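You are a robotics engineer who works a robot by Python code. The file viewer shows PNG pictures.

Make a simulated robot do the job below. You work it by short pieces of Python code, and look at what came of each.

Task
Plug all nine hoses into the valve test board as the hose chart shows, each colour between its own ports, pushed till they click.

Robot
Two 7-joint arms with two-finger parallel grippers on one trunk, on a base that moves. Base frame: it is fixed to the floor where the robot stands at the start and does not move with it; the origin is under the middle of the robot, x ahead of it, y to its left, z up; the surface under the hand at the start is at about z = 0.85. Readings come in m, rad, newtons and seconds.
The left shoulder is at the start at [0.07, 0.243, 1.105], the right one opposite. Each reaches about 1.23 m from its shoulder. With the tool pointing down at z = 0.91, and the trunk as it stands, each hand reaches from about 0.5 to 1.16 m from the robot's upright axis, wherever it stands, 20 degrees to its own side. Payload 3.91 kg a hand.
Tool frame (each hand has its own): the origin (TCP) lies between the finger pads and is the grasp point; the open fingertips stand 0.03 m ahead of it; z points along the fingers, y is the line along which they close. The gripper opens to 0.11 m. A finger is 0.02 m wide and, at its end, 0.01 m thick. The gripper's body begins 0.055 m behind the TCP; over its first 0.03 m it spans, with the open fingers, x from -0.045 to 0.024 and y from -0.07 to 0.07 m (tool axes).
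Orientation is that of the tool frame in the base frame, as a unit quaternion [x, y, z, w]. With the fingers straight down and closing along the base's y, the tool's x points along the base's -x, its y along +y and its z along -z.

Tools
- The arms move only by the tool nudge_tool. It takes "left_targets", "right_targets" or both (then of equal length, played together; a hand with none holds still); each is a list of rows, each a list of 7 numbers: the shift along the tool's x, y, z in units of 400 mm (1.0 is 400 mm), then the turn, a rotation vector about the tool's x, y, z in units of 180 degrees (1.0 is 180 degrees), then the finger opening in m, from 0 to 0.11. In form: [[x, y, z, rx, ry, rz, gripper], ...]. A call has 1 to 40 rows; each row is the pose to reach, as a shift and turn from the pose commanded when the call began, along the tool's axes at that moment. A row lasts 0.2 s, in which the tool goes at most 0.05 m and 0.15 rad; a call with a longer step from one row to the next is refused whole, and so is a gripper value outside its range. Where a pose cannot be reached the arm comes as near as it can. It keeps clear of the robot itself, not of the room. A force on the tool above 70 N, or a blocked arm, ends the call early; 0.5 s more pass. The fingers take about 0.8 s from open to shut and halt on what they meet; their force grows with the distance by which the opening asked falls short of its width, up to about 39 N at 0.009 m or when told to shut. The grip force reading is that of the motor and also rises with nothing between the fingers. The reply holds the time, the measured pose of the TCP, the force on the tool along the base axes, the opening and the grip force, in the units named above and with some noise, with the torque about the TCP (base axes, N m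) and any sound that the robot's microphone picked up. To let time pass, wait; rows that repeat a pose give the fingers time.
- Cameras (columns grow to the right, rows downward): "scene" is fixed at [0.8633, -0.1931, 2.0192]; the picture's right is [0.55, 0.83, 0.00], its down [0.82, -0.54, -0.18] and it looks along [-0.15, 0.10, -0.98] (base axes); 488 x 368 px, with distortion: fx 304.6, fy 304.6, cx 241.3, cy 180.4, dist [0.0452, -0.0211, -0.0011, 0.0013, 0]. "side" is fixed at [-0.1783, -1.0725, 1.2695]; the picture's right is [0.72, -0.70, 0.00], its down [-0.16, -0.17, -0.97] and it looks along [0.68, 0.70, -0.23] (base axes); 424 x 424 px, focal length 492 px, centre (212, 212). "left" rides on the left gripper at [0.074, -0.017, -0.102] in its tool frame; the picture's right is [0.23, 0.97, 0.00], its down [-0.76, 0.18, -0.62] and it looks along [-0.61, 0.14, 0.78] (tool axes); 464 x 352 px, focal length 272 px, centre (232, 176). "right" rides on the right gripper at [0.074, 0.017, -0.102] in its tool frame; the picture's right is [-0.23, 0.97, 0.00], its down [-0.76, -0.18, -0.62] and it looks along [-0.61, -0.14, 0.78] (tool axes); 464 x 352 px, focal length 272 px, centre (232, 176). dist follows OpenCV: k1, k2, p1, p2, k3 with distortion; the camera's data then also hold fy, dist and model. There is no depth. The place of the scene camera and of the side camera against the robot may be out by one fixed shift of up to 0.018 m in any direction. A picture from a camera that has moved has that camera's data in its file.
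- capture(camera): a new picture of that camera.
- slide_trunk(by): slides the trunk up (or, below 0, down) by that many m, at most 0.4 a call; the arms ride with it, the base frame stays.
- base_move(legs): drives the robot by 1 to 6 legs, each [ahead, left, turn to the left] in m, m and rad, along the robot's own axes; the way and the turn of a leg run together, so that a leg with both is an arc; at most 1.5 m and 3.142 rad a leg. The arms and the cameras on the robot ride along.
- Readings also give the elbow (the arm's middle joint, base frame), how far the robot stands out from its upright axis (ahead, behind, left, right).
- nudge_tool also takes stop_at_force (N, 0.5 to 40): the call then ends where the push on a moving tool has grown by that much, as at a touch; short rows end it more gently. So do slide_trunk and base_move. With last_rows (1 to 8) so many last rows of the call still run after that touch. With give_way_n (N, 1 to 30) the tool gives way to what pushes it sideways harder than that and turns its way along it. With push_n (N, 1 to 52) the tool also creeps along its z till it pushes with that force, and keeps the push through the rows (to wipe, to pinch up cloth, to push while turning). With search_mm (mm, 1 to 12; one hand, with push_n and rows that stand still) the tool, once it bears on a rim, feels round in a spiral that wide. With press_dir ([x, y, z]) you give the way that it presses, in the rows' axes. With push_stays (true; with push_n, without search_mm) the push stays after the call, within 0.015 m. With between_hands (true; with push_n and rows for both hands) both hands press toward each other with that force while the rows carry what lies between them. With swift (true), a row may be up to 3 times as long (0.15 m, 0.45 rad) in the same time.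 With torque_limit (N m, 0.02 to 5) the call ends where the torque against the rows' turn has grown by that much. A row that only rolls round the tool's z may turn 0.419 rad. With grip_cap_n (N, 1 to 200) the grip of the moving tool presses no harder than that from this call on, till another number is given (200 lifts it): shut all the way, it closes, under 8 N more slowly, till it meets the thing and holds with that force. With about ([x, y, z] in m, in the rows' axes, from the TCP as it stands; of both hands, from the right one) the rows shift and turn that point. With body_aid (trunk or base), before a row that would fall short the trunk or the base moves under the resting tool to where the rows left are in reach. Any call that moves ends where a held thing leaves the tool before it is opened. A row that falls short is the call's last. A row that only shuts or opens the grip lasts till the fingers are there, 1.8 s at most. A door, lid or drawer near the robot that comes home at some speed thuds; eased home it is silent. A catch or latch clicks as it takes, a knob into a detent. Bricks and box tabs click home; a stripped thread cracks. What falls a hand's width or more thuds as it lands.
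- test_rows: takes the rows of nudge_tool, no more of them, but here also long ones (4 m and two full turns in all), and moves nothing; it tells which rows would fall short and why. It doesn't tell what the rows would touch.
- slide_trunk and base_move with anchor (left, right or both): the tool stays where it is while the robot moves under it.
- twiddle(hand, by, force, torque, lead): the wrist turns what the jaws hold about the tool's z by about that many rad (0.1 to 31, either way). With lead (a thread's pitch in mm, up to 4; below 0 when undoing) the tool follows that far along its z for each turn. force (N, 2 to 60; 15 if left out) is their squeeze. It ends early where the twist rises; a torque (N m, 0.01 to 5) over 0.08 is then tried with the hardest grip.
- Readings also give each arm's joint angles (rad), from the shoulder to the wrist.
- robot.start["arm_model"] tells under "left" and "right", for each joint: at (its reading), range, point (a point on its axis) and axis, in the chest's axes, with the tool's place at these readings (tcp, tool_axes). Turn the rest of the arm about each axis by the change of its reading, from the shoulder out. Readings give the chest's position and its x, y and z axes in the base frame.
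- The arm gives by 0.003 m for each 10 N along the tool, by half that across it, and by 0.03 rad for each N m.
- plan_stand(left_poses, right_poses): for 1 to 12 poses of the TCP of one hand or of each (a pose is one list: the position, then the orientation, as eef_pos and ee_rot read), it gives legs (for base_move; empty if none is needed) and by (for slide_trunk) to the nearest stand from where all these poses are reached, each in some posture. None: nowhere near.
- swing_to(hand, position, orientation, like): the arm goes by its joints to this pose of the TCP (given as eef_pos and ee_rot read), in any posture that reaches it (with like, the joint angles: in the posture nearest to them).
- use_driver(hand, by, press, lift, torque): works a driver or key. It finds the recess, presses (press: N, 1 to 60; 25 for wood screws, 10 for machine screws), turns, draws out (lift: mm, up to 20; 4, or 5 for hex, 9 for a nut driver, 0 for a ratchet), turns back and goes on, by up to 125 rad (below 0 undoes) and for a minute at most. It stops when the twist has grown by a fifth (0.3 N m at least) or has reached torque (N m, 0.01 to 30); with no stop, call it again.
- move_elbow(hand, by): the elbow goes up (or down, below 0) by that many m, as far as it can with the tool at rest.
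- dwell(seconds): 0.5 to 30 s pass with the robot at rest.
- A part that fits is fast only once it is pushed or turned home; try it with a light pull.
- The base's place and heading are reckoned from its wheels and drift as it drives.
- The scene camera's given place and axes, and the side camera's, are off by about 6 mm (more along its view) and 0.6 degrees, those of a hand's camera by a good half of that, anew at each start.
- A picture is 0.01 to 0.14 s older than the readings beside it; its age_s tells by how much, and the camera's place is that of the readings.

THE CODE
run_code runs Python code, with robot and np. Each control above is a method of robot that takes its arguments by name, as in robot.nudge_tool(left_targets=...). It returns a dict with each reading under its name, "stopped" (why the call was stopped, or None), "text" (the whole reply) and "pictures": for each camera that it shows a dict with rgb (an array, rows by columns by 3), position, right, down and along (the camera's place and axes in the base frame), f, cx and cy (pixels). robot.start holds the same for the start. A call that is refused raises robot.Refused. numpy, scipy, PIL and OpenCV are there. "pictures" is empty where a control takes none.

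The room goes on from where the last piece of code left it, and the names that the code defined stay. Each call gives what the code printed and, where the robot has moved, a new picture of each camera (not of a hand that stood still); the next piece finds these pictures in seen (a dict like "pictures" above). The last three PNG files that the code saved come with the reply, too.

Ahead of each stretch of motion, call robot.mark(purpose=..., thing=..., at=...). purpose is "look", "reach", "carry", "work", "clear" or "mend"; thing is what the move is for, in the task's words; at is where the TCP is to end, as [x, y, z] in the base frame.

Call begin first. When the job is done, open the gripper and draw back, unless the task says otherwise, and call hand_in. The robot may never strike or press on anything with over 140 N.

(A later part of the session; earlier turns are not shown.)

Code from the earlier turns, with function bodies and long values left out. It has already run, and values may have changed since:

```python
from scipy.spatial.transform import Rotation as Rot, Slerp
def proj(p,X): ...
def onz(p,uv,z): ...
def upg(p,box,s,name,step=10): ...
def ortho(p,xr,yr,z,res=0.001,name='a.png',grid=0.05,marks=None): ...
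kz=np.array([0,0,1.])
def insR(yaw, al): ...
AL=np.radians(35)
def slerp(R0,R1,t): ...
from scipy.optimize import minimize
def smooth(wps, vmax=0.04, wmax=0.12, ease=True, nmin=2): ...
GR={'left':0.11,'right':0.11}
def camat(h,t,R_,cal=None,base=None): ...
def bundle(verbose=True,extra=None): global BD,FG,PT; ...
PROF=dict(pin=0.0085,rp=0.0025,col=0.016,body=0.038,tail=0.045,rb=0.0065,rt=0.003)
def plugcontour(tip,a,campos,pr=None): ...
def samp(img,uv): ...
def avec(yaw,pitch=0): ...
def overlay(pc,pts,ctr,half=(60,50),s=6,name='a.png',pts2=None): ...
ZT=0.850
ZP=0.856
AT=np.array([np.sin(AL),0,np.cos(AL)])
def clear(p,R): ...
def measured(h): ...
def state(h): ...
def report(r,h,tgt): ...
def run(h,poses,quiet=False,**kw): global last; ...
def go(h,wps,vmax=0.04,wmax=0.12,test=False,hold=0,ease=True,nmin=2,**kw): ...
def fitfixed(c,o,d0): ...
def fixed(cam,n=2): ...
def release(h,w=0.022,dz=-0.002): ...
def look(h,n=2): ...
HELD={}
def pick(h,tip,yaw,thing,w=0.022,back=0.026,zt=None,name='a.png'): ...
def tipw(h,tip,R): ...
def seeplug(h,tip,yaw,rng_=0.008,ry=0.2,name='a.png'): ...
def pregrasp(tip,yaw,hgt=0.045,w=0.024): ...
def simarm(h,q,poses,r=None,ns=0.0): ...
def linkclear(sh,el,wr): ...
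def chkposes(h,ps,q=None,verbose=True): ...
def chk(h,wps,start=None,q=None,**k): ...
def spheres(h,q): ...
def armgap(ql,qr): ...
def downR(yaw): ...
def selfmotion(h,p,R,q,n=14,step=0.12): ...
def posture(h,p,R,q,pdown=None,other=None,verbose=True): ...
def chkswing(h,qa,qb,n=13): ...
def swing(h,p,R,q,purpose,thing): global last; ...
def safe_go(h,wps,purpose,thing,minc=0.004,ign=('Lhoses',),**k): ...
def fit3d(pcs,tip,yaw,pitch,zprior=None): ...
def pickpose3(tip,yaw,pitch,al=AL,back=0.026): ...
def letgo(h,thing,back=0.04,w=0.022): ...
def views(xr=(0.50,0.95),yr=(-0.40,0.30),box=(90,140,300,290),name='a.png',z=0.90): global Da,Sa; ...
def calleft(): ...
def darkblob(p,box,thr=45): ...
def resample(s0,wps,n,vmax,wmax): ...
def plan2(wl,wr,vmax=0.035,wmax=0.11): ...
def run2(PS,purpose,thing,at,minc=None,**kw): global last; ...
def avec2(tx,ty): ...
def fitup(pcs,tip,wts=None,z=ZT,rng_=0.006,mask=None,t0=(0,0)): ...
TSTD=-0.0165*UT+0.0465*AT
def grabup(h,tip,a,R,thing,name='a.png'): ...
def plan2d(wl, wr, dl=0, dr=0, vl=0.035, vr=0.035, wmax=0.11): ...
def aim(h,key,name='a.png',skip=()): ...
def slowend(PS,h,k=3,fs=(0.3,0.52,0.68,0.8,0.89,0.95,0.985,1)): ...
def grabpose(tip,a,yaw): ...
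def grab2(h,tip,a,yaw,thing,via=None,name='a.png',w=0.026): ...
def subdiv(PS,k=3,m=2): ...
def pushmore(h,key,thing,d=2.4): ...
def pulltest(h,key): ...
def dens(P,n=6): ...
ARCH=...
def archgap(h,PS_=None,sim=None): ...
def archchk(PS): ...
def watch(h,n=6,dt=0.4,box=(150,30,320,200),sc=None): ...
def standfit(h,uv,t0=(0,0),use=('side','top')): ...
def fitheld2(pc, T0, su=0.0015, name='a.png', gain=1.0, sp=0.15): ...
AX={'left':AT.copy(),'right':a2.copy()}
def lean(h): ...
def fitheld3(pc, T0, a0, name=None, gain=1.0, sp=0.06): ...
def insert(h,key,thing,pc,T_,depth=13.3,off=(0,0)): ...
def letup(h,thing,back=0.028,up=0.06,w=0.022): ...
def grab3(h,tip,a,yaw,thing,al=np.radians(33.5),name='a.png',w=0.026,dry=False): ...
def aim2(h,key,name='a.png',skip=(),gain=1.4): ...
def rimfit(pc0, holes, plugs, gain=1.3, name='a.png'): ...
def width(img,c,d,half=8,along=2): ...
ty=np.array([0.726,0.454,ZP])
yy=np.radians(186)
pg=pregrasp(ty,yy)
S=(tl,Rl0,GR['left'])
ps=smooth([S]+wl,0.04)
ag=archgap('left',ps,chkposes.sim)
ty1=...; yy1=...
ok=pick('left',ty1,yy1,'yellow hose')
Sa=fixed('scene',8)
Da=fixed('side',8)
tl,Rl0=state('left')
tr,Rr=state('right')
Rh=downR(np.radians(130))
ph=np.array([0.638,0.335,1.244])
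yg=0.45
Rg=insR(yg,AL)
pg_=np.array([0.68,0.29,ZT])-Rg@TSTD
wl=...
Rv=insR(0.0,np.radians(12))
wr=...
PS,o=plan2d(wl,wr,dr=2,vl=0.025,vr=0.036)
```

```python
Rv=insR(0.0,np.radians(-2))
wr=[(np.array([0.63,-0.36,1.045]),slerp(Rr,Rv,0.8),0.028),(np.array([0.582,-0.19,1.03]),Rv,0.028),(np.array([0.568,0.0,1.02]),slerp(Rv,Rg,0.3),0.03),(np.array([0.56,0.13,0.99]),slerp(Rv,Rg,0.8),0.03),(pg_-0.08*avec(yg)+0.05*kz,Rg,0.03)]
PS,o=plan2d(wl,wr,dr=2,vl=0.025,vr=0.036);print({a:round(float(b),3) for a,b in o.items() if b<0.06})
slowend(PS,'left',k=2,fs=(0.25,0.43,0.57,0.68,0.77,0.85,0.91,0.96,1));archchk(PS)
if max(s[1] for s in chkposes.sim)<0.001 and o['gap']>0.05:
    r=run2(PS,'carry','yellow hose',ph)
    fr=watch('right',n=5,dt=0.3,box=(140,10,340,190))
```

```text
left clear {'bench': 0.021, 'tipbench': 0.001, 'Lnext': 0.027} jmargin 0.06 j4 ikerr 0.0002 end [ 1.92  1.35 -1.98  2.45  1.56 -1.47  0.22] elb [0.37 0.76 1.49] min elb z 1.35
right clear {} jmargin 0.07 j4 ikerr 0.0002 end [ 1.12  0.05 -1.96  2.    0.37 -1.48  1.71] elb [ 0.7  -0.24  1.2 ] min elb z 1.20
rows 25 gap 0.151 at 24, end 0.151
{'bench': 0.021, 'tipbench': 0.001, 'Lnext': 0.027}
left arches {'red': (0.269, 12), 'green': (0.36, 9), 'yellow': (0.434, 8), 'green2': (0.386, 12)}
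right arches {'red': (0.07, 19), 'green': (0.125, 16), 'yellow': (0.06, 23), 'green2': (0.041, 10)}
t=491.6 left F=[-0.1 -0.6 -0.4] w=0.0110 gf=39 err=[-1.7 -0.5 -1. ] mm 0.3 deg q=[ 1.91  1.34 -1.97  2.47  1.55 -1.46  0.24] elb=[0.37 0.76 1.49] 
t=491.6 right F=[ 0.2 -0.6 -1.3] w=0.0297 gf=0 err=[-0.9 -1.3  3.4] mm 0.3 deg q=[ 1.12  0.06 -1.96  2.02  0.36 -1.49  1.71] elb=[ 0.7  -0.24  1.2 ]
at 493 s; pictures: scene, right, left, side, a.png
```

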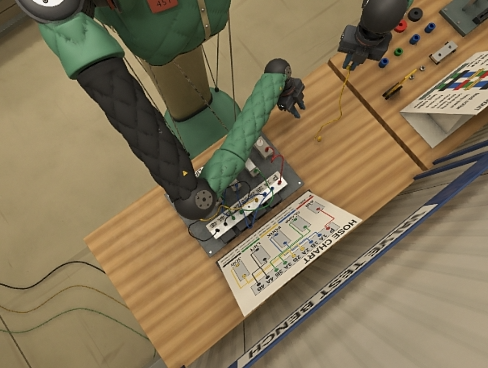

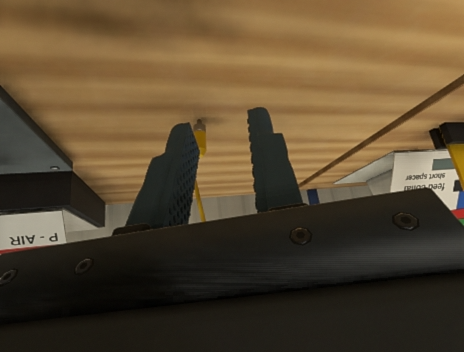

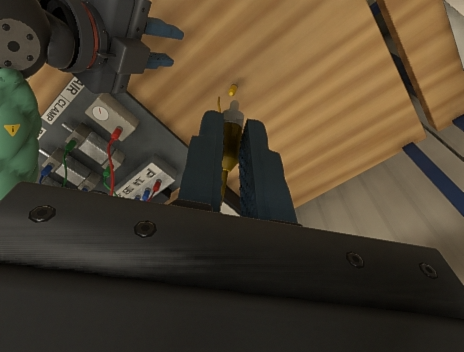

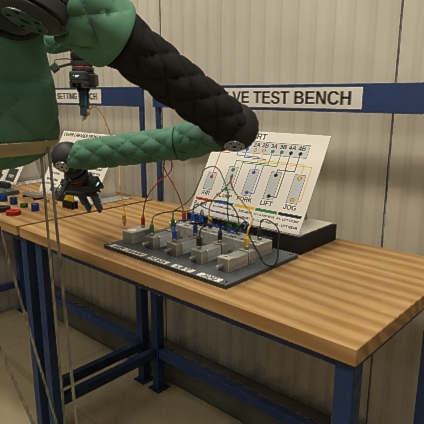

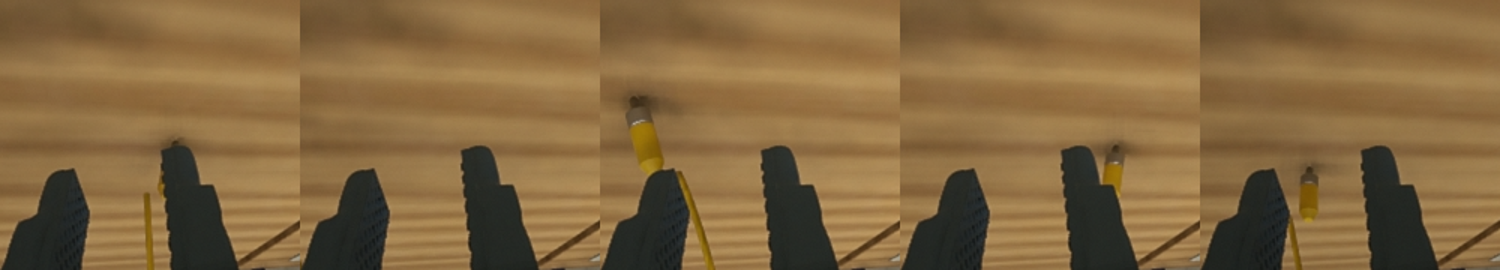

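```python
fr=watch('right',n=5,dt=0.4,box=(120,10,320,190))
```

```text
at 498 s; pictures: a.png
```

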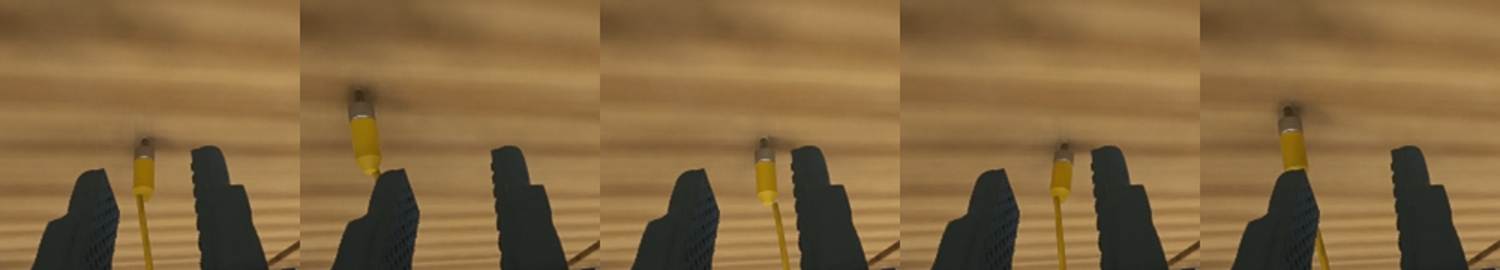

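```python
t,Rr=state('left');robot.mark(purpose='carry',thing='yellow hose',at=(t-0.005*kz).round(3).tolist())
r=run('left',[(t-d*1e-3*kz,Rr,0.0) for d in(1.2,2.2,3,3.6,4.2,4.6,5)])
fr=watch('right',n=5,dt=0.3,box=(120,10,320,190))
```

```text
t=499.7 left F=[ 0.  -0.3 -0.4] w=0.0110 gf=40 err=[-0.8 -0.7  0.5] mm 0.1 deg q=[ 1.9   1.34 -1.98  2.47  1.54 -1.46  0.24] elb=[0.38 0.75 1.49]
at 500 s; pictures: scene, left, side, a.png
```

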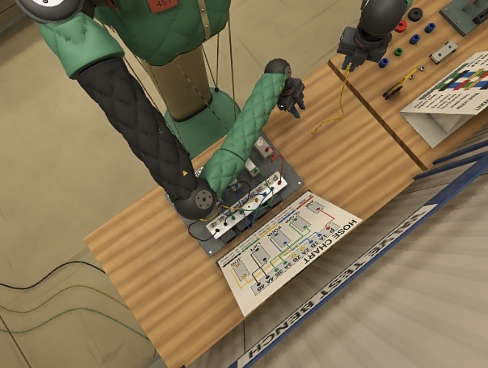

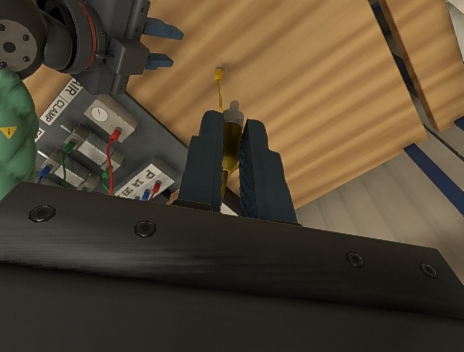

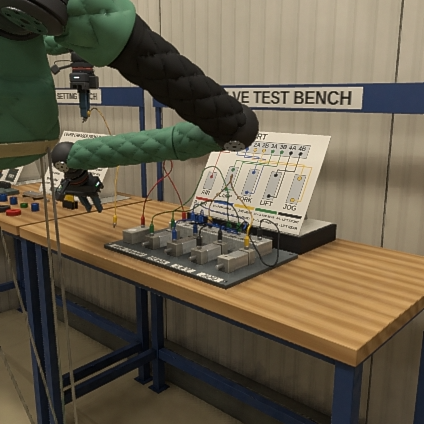

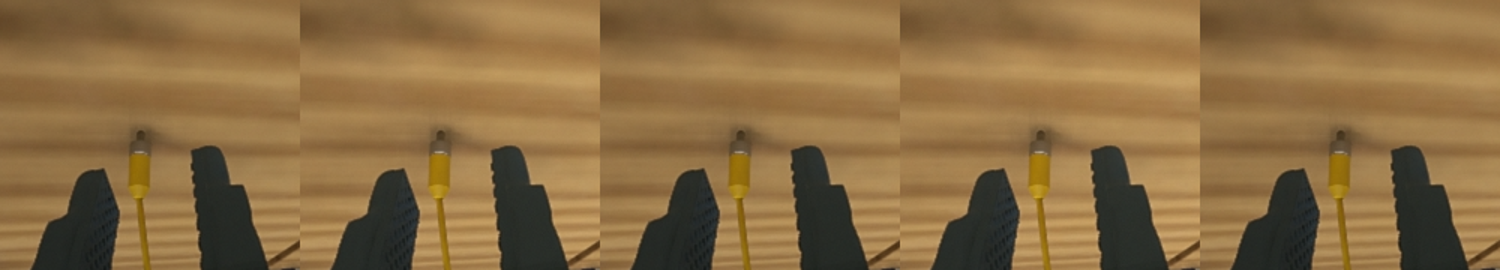

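```python
tp,a=standfit('right',(120+140/1.5,10+130/1.5),t0=(-0.15,0.05))
grab3('right',tp,a,0.35,'yellow hose',al=np.radians(32.5),dry=True)
```

```text
[0.6828 0.2731 0.85  ] [0.6837 0.2738 0.85  ] [-9.9  6.2] 13.3 [ 0.9  0.7 -0.9  2.   0.5  0.7 -0.2  0.4]
right clear {'tipbench': 0.013} jmargin 0.48 j2 ikerr 0.0002 end [ 1.08  0.12 -1.86  1.81  0.55 -1.21  1.64] elb [ 0.69 -0.27  1.19] min elb z 1.19
{'red': (0.014, 7), 'green': (0.106, 7), 'yellow': (0.042, 7), 'green2': (0.098, 5)} gap 0.117
NOT MOVED
at 500 s; pictures: t.png, a.png
```

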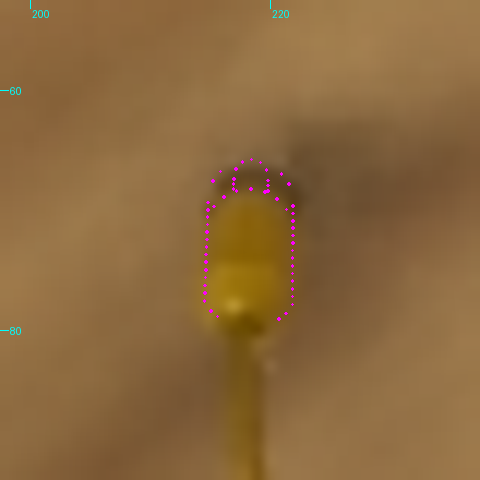

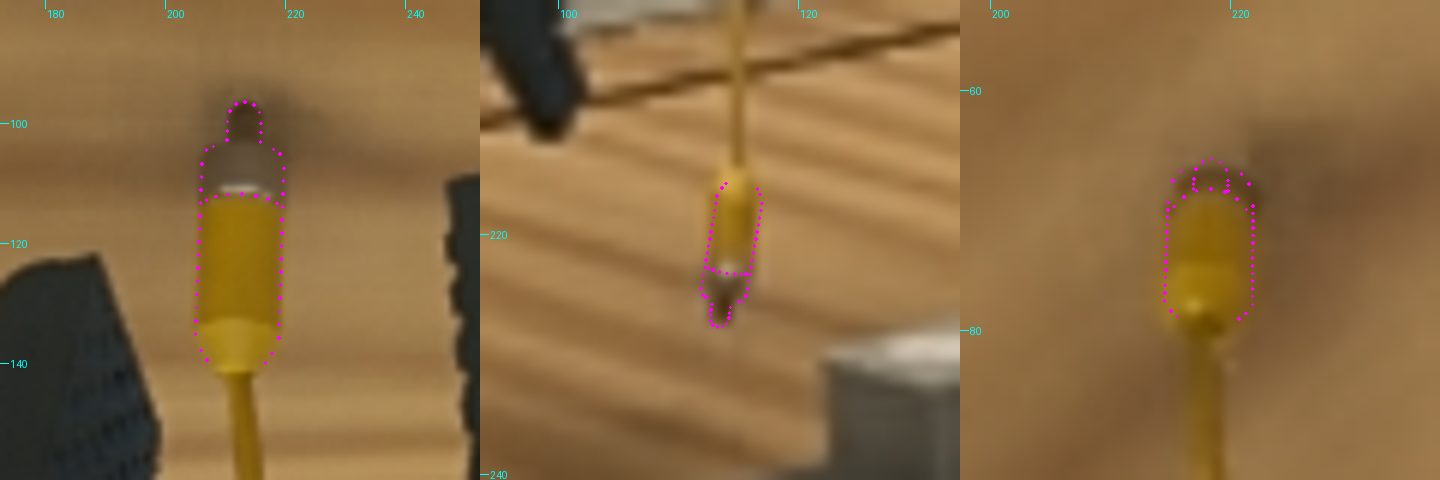

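```python
pcg=grab3('right',tp,a,0.35,'yellow hose',al=np.radians(33.5))
```

```text
right clear {'tipbench': 0.013} jmargin 0.48 j2 ikerr 0.0002 end [ 1.08  0.12 -1.87  1.81  0.53 -1.21  1.65] elb [ 0.69 -0.27  1.19] min elb z 1.18
{'red': (0.016, 7), 'green': (0.106, 7), 'yellow': (0.041, 7), 'green2': (0.097, 5)} gap 0.119
t=502.1 right F=[0.5 0.4 0.7] w=0.0263 gf=0 err=[ 1.4 -0.2 -0.6] mm 0.2 deg q=[ 1.08  0.12 -1.87  1.81  0.52 -1.21  1.65] elb=[ 0.69 -0.27  1.19] 
  before closing [0.6839 0.2736 0.85  ] [-8.6  3.4] 6.1 off u 0.0 y 1.2
t=503.2 right F=[ 0.3 -0.2  1.4] w=0.0115 gf=39 err=[ 1.7 -0.6 -0.3] mm 0.2 deg q=[ 1.08  0.12 -1.87  1.81  0.52 -1.21  1.65] elb=[ 0.69 -0.27  1.19] 
  held [11.8 -0.6 49.8] lean 29.8 [0.497 0.007 0.868] 4.8 tip z 0.8486
at 503 s; pictures: scene, right, side, a.png
```

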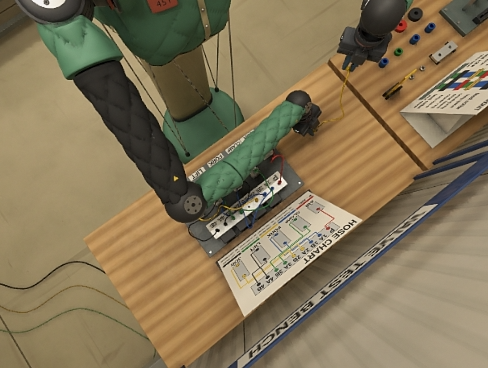

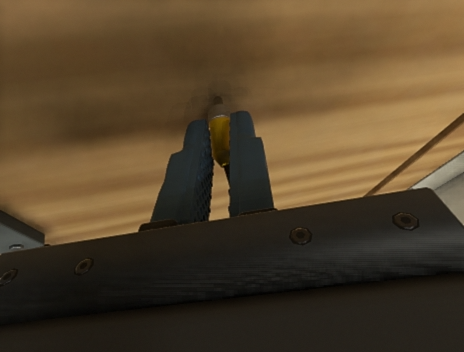

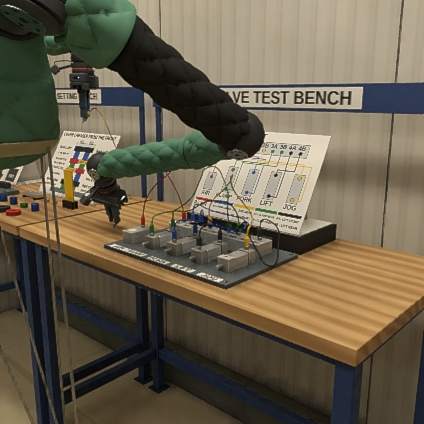

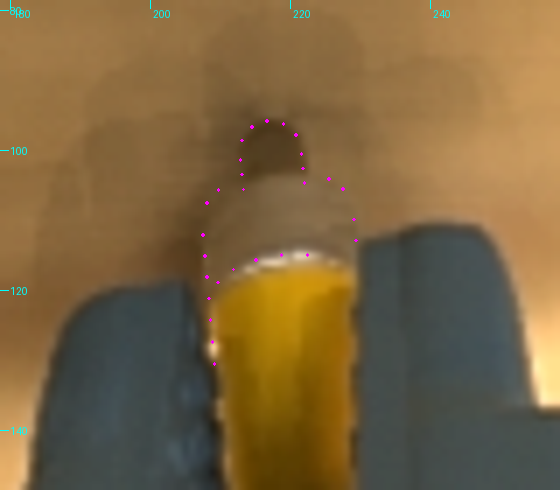

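```python
HELD['right']=np.array([12.3,-0.2,48.3])*1e-3;AX['right']=np.array([np.sin(np.radians(33.5)),0,np.cos(np.radians(33.5))])
tr,Rr0=state('right');tip0=tr+Rr0@HELD['right'];tl,Rl0=state('left');port=PT['2B'];Rg=insR(0.03,lean('right'));Rh2=downR(np.radians(150));print(tl-tip0,tip0)
tips=[tip0+[0,0,0.06],np.array([0.695,0.24,1.10]),np.array([0.725,0.08,1.17]),np.array([0.78,-0.08,1.16]),port+[0.009,0,0.19],port+[0.009,0,0.05],port+[0,0,0.014]]
fr_=[0,0.2,0.6,0.9,1,1,1]
wr=[tipw('right',x,slerp(Rr0,Rg,f)) for x,f in zip(tips,fr_)]
offs=[(-0.045,0.062,0.383),(-0.045,0.06,0.365),(-0.045,0.06,0.36),(-0.05,0.06,0.36),(-0.055,0.06,0.36),(-0.055,0.06,0.36),(-0.05,0.06,0.36)]
wl=[(x+o_,slerp(Rl0,Rh2,f),0.0) for x,o_,f in zip(tips,offs,fr_)]
PS,o=plan2(wl,wr,vmax=0.035);print({a:round(float(b),3) for a,b in o.items() if b<0.06});archchk(PS)
print(np.round([np.linalg.norm(a[0]-(b[0]+b[1]@HELD['right'])) for a,b in zip(PS['left'],PS['right'])],3))
print({k:round(float(v),3) for k,v in clear(*tipw('right',port-0.009*kz,Rg)[:2]).items() if v<0.05})
```

```text
[-0.04693589  0.06068658  0.38887798] [0.68431663 0.27374718 0.84974632]
left clear {} jmargin 0.05 j4 ikerr 0.0001 end [ 1.95  0.4  -1.95  2.08  1.79 -1.22  1.06] elb [0.7  0.43 1.63] min elb z 1.49
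right clear {'tipbench': 0.013} jmargin 0.16 j4 ikerr 0.0001 end [ 1.14  0.75 -1.8   2.13  0.4  -1.29  1.62] elb [ 0.6  -0.58  1.27] min elb z 1.19
rows 27 gap 0.078
{'plugLR': 0.06, 'tipbench': 0.013}
left arches {'red': (0.158, 25), 'green': (0.192, 25), 'yellow': (0.206, 25), 'green2': (0.28, 25)}
right arches {'red': (0.024, 0), 'green': (0.004, 23), 'yellow': (0.004, 23), 'green2': (0.015, 25)}
[0.396 0.395 0.394 0.393 0.392 0.391 0.389 0.385 0.378 0.374 0.371 0.369
 0.367 0.366 0.366 0.366 0.366 0.367 0.365 0.365 0.366 0.367 0.368 0.369
 0.369 0.369 0.368]
{'plugLR': 0.038, 'plugFR': 0.039, 'plugCR': 0.044}
at 503 s; pictures: none, as the robot has not moved
```

```python
subdiv(PS,7,2)
r=run2(PS,'carry','yellow hose',wr[-1][0])
if r is not None and not r['stopped']:
    pc=aim2('right','2B');Lt=look('left',4);overlay(Lt,[PT[k] for k in('2A','2B','3A','3B')],proj(Lt,port),(60,45),8,'b.png');views(name='c.png',box=(150,150,300,280))
```

```text
t=511.3 left F=[ 0.2 -0.1 -0.7] w=0.0111 gf=39 err=[ 1.3  1.2 -0.3] mm 0.3 deg q=[ 1.96  0.42 -1.94  2.09  1.78 -1.23  1.05] elb=[0.7  0.43 1.63] 
t=511.3 right F=[-1.1 -0.9 -0.2] w=0.0115 gf=39 err=[-1.4 -1.2 -0.5] mm 0.3 deg q=[ 1.14  0.74 -1.81  2.14  0.38 -1.31  1.64] elb=[ 0.6  -0.59  1.26] 
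res {} shift [0. 0. 0.] tip-port [-0.7  0.1 13.6]
at 511 s; pictures: scene, right, left, side, a.png, b.png, c.png
```

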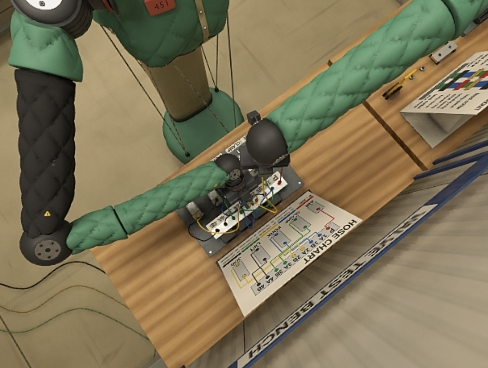

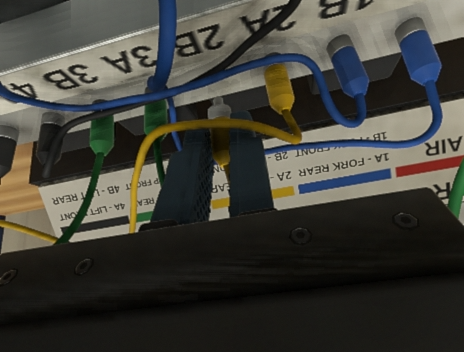

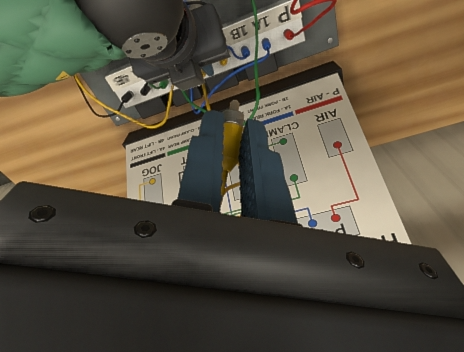

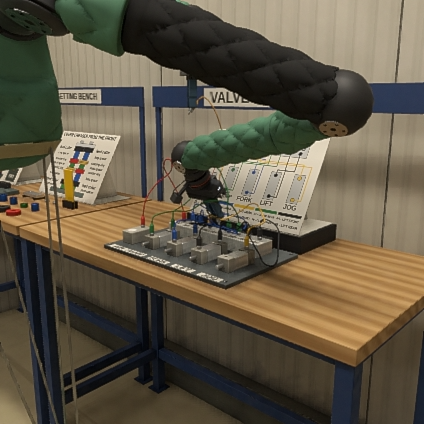

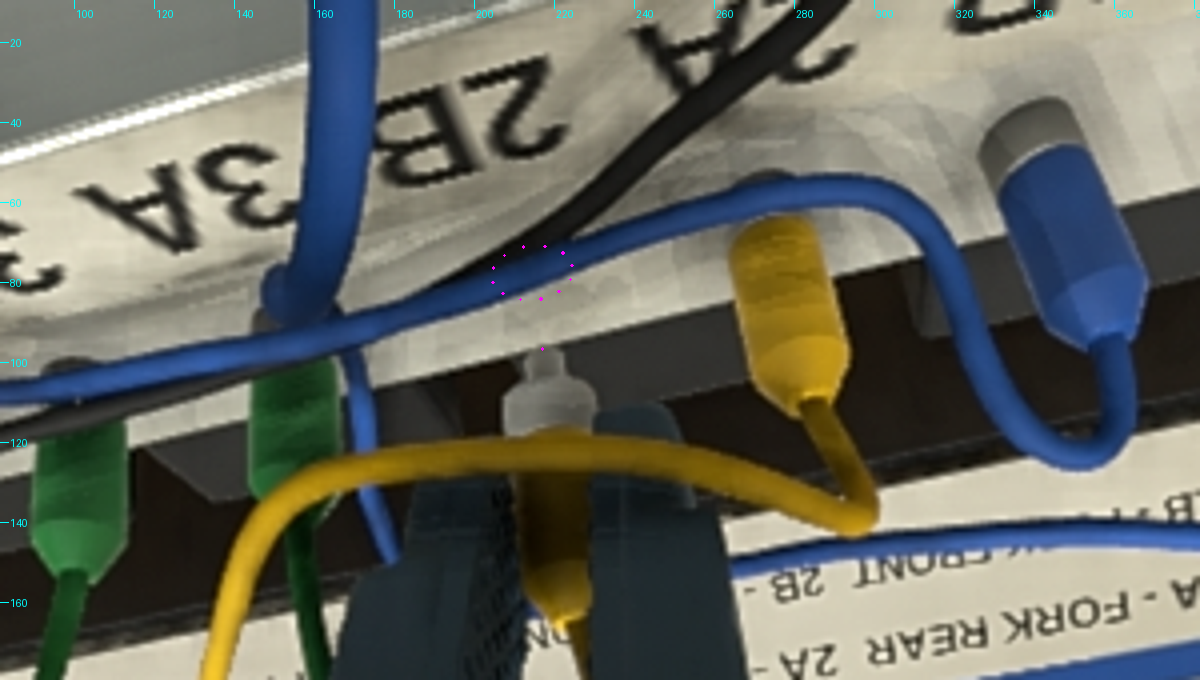

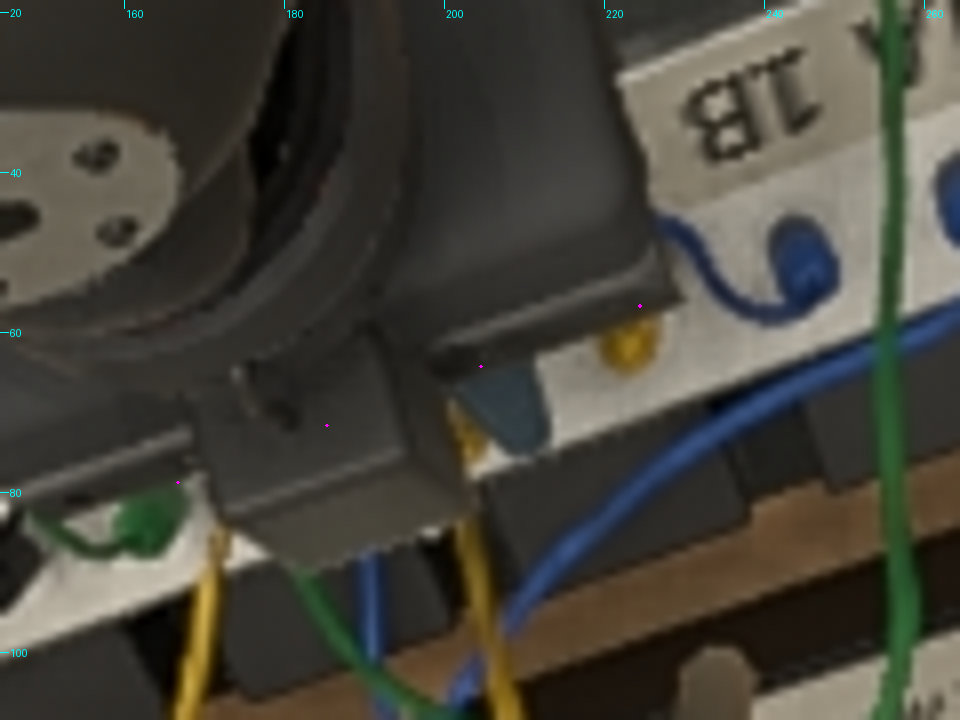

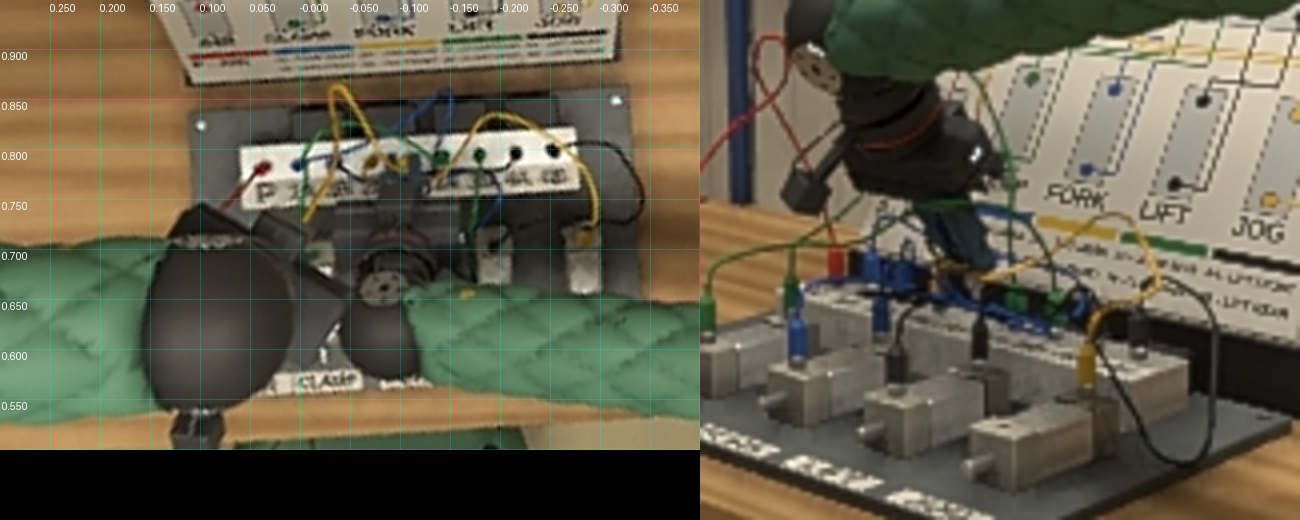

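```python
def plugsfit(pc0,keys,name='a.png',gain=1.3):
    h=pc0['cam'];t,R_=pc0['tool'];img=pc0['rgb'].astype(float);P=[];N=[];W=[]
    for k in keys:
        tip=PT[k]-PROF['pin']*kz;p,n,w=plugcontour(tip,-kz,pc0['position']);m=p[:,2]>PT[k][2]-1e-4;P.append(p[m]);N.append(n[m]);W.append(w[m])
    P,N,W=np.vstack(P),np.vstack(N),np.concatenate(W)
    def mk(v): return camat(h,t+v[:3]*1e-3,Rot.from_rotvec(v[3:]*1e-3).as_matrix()@R_,base=pc0)
    def sc(v):
        q=mk(v);uv=proj(q,P);nn=proj(q,P+1e-4*N)-uv;nn/=np.linalg.norm(nn,axis=1,keepdims=True)
        return (W*np.sqrt(np.linalg.norm(samp(img,uv+0.9*nn)-samp(img,uv-0.9*nn),axis=1)+4)).sum()/W.sum()-0.02*np.sum(v[:3]**2)/1.5**2-0.03*np.sum(v[3:]**2)/3**2
    g=sorted([(-sc(np.array([i,j,k,0,0,0.])),i,j,k) for i in(-2,-1,0,1,2) for j in np.arange(-2.5,2.6,0.5) for k in np.arange(-2,2.1,0.5)])[:3];res=[]
    for _,i,j,k in g:
        v0=np.array([i,j,k,0,0,0.]);res.append(minimize(lambda v:-sc(v),v0,method='Nelder-Mead',options=dict(initial_simplex=np.vstack([v0,v0+0.5*np.eye(6)]),xatol=0.02,fatol=1e-4,maxiter=1500)))
    s=min(res,key=lambda s:s.fun);q=mk(s.x);q['ob']={};print('plugs',[(r.x[:3].round(1).tolist(),round(float(-r.fun),2)) for r in res],s.x[3:].round(1))
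    overlay(dict(q,rgb=np.clip(q['rgb'].astype(float)*gain,0,255).astype(np.uint8)),P,(232,90),(150,70),5,name);return q
pc0=look('right',10);pc=plugsfit(pc0,['1B','2A','3A','3B']);t,Rr=pc['tool'];print('tip-port',((t+Rr@HELD['right']-port)*1e3).round(1))
img=pc0['rgb'].astype(float)
for c,d in[((236,70.5),(1,-0.33)),((250,66),(1,-0.3)),((186,87.5),(1,-0.3)),((125,101),(1,-0.15))]: print(c,width(img,c,d,half=7))
for hgt in(0.004,0.008,0.012,0.016):
    P=onz(pc,(214,77.5),0.8992+hgt);print(hgt,((P-port)*1e3).round(1),'depth %.1f'%((P-pc['position'])@pc['along']*1e3))
```

```text
plugs [([1.7, 0.9, 0.6], 6.23), ([2.5, 1.1, -0.1], 6.19), ([1.7, 0.8, 0.7], 6.22)] [ 0.7 -0.1 -0.7]
tip-port [ 1.   1.  14.2]
(236, 70.5) [8.2 7. ]
(250, 66) [8.4 7.1]
(186, 87.5) [8.6 7.5]
(125, 101) [10.   7.1]
0.004 [-3.5  1.   4. ] depth 154.5
0.008 [-8.4  1.7  8. ] depth 148.5
0.012 [-13.4   2.3  12. ] depth 142.5
0.016 [-18.4   3.   16. ] depth 136.5
at 511 s; pictures: a.png
```

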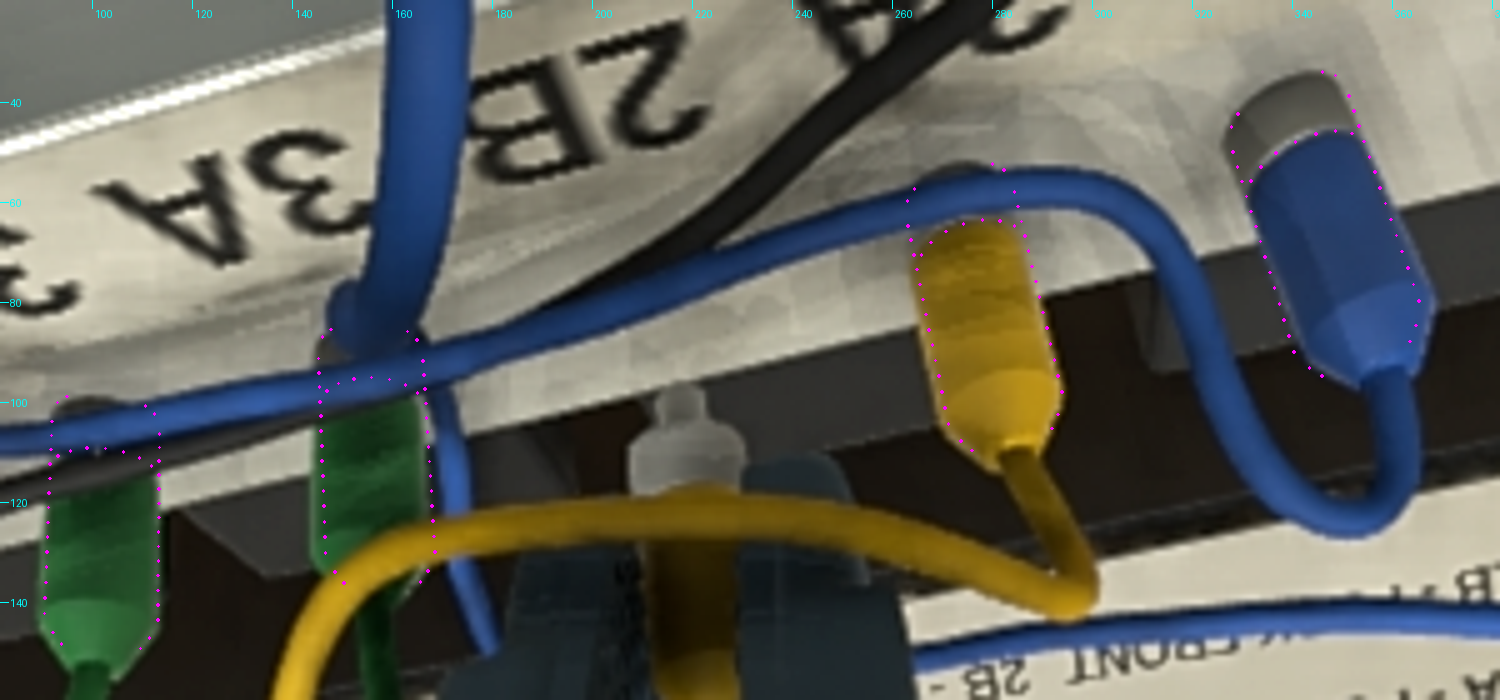

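```python
def rimfit2(pc0,arcs,name='a.png',gain=1.3):
    h=pc0['cam'];t,R_=pc0['tool'];img=pc0['rgb'].astype(float);P=[];N=[]
    for k,(a0,a1) in arcs.items():
        d=pc0['position']-PT[k];y0=np.arctan2(d[1],d[0])
        for an in np.radians(np.linspace(a0,a1,9)): P.append(PT[k]+0.006*avec(y0+an));N.append(avec(y0+an))
    P=np.array(P);N=np.array(N)
    def mk(v): return camat(h,t+v[:3]*1e-3,R_,base=pc0)
    def sc(v):
        q=mk(v);uv=proj(q,P);nn=proj(q,P+1e-4*N)-uv;nn/=np.linalg.norm(nn,axis=1,keepdims=True)
        g=(samp(img,uv+0.9*nn)-samp(img,uv-0.9*nn)).mean(1);return (np.sign(g)*np.sqrt(np.abs(g))).mean()-0.05*np.sum(v**2)
    s=minimize(lambda v:-sc(v),np.zeros(3),method='Nelder-Mead',options=dict(initial_simplex=np.vstack([np.zeros(3),0.4*np.eye(3)]),xatol=0.02,fatol=1e-4));q=mk(s.x);q['ob']={};print('feet',s.x.round(1),round(-s.fun,2))
    overlay(dict(q,rgb=np.clip(q['rgb'].astype(float)*gain,0,255).astype(np.uint8)),P,(232,70),(150,50),5,name);return q
pc2=rimfit2(pc,{'1B':(-70,70),'2A':(-30,30),'3B':(-30,30)});t2=pc2['tool'][0];print('tip-port',((t2+Rr@HELD['right']-port)*1e3).round(1))
if np.linalg.norm(t2-t)<0.0015:
    pc2['tool']=((t+t2)/2,Rr);ok=insert('right','2B','yellow hose',pc2,HELD['right'],depth=14.6,off=(0.0003,-0.0002))
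    pcb=look('right',4);upg(dict(pcb,rgb=np.clip(pcb['rgb'].astype(float)*1.5,0,255).astype(np.uint8)),(70,50,380,200),5,'b.png',10)
```

```text
feet [ 0.6  0.6 -0.5] 6.87
tip-port [ 1.6  1.6 13.7]
t=514.9 right F=[ 0.6 -2.  11.8] w=0.0115 gf=39 err=[-1.1 -0.9  4.6] mm 0.5 deg q=[ 1.1   0.74 -1.82  2.1   0.34 -1.29  1.64] elb=[ 0.59 -0.58  1.25] ['heard: snap']
t=515.7 right F=[ 4.  -2.  -3.1] w=0.0115 gf=39 err=[-0.8 -0.9 -0.9] mm 0.3 deg q=[ 1.12  0.74 -1.82  2.11  0.35 -1.29  1.65] elb=[ 0.6  -0.58  1.26] 
holds
at 516 s; pictures: scene, right, side, a.png, b.png
```

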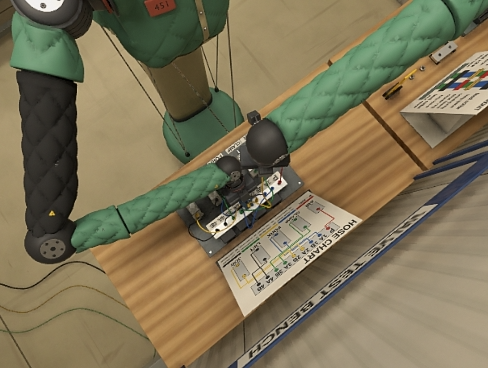

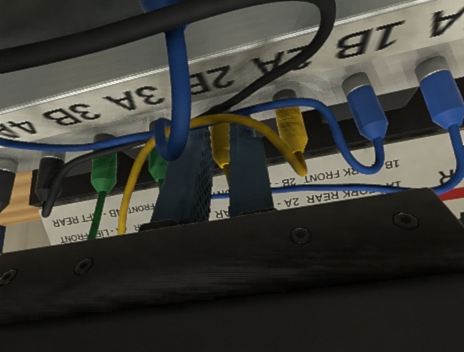

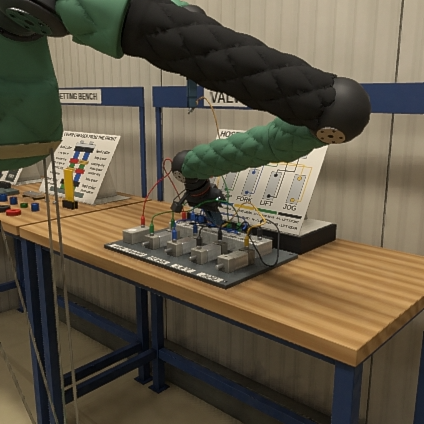

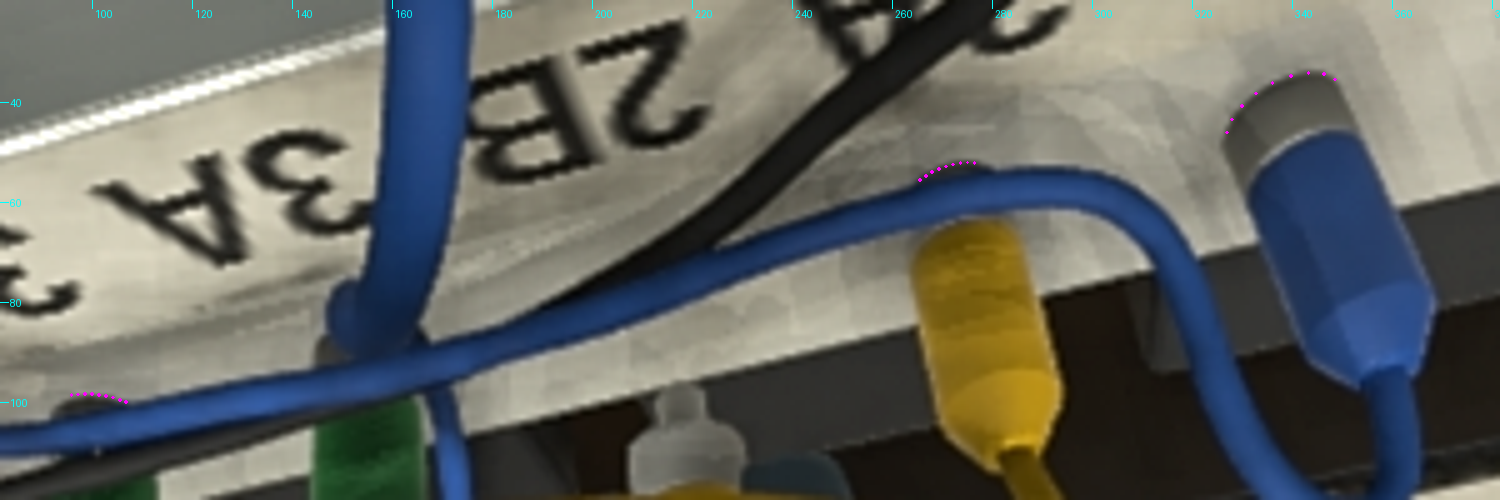

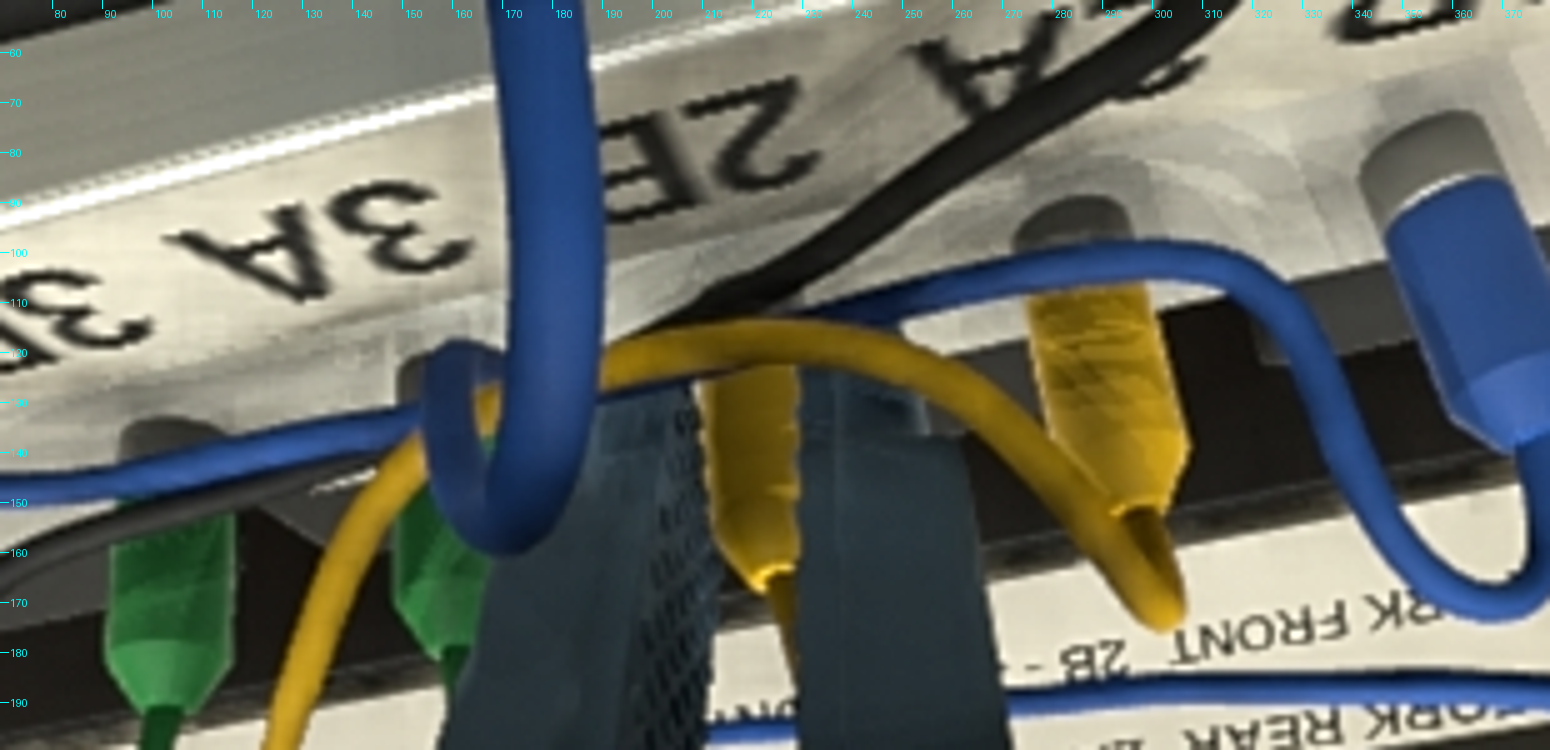

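```python
r=letup('right','yellow hose',back=0.03,up=0.065,w=0.019);views(box=(150,150,300,280));upg(look('right'),(0,0,464,240),3,'b.png',0)
```

```text
t=517.8 right F=[ 0.6 -0.2 -0.3] w=0.0185 gf=0 err=[-1.7 -0.1 -1. ] mm 0.3 deg q=[ 1.16  0.77 -1.8   2.24  0.4  -1.39  1.65] elb=[ 0.59 -0.6   1.28]
at 518 s; pictures: scene, right, side, a.png, b.png
```

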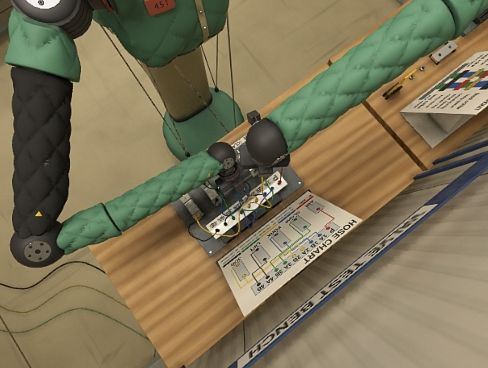

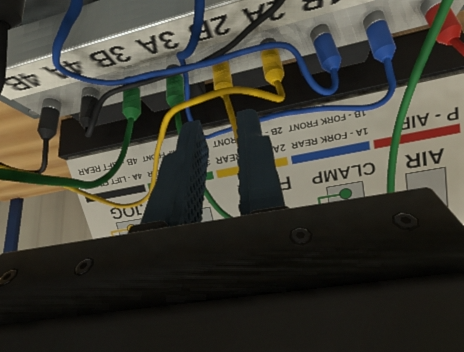

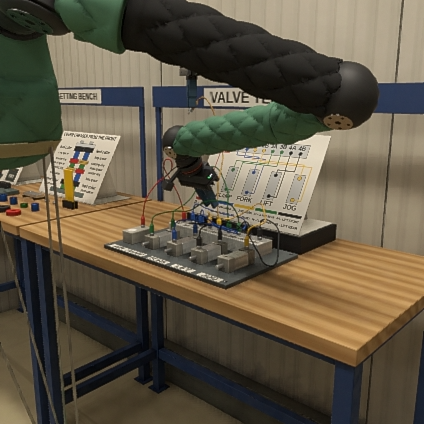

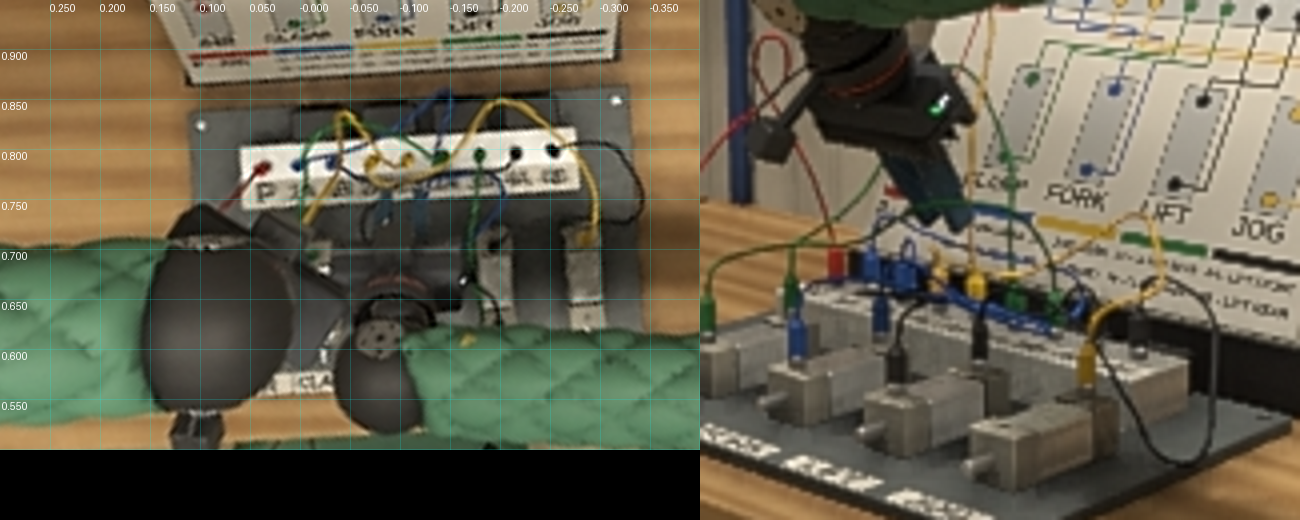

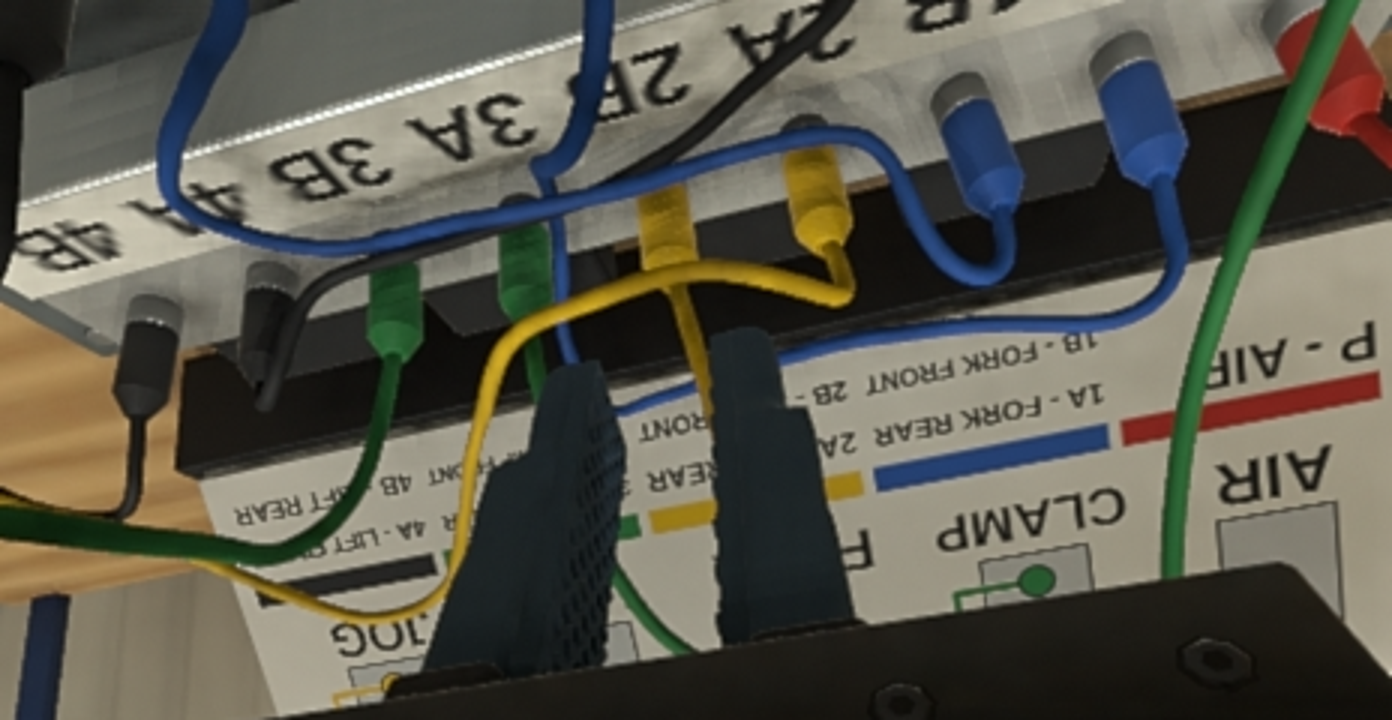

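```python
ARCH['yellow']=dens([(0.79,-0.072,0.935),(0.775,-0.11,0.94),(0.80,-0.16,0.96),(0.85,-0.20,1.0),(0.82,-0.26,0.98),(0.75,-0.29,0.96),(0.712,-0.283,0.935)])
tr,Rr=state('right');tl,Rl0=state('left');port=PT['JF']
Rs=insR(0.9,np.radians(25))
wr=[(np.array([0.725,-0.125,1.07]),Rr,0.02),(np.array([0.73,-0.30,1.09]),slerp(Rr,Rs,0.4),0.04),(np.array([0.68,-0.53,1.10]),Rs,0.09)]
Rl=insR(-0.3,AL)
wl=[(np.array([0.675,-0.15,1.20]),slerp(Rl0,Rl,0.4),0.0),(np.array([0.62,-0.25,1.10]),slerp(Rl0,Rl,0.85),0.0),tipw('left',port+[-0.002,0,0.06],Rl),tipw('left',port+[0,0,0.014],Rl)]
PS,o=plan2d(wl,wr,dl=6,vl=0.024,vr=0.035);print({a:round(float(b),3) for a,b in o.items() if b<0.06});archchk(PS)
P_=np.array([p[0] for p in PS['left']]);print('hose span',np.linalg.norm(P_-(PT['2B']+0.035*kz),axis=1).max())
```

```text
left clear {} jmargin 0.14 j2 ikerr 0.0001 end [ 1.56 -0.26 -2.27  1.93  0.7  -1.27  2.27] elb [0.74 0.07 1.42] min elb z 1.42
right clear {} jmargin 0.12 j4 ikerr 0.0000 end [ 1.48  1.69 -1.87  2.16  1.58 -0.85 -0.51] elb [ 0.19 -0.79  1.44] min elb z 1.29
rows 26 gap 0.065 at 1, end 0.208
{}
left arches {'red': (0.147, 7), 'green': (0.166, 10), 'yellow': (0.071, 24), 'green2': (0.051, 24)}
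right arches {'red': (0.082, 0), 'green': (0.033, 0), 'yellow': (0.052, 0), 'green2': (0.041, 0)}
hose span 0.34773421484951333
at 518 s; pictures: none, as the robot has not moved
```

```python
r=run2(PS,'carry','yellow hose',wl[-1][0])
if r is not None and not r['stopped']:
    pc=aim2('left','JF');views(name='b.png')
    T_,aa,sc=fitheld3(pc,HELD['left'],AT,'c.png',gain=1.5,sp=0.03);print(T_*1e3,HELD['left']*1e3,np.degrees(np.arctan2(aa[0],aa[2])),sc)
```

```text
t=523.6 left F=[-0.3  0.6 -0.1] w=0.0111 gf=39 err=[-1.  -0.1  0.3] mm 0.2 deg q=[ 1.4  -0.13 -2.15  1.94  0.59 -1.39  2.1 ] elb=[0.74 0.14 1.35] 
t=523.6 right F=[-0.8 -0.6 -0.5] w=0.0897 gf=0 err=[-4.1 -2.7 -0.3] mm 0.2 deg q=[ 1.49  1.69 -1.88  2.17  1.56 -0.85 -0.49] elb=[ 0.19 -0.79  1.45] 
res {'JF': 0.01} shift [ 0.1  1.3 -0.1] tip-port [-0.2  1.  13.9]
[10.76544918 -0.12804411 46.42351986] [ 1.01149762e+01 -4.50551499e-02  4.75711723e+01] 37.625733659497044 8.495937580558397
at 524 s; pictures: scene, right, left, side, a.png, b.png, c.png
```

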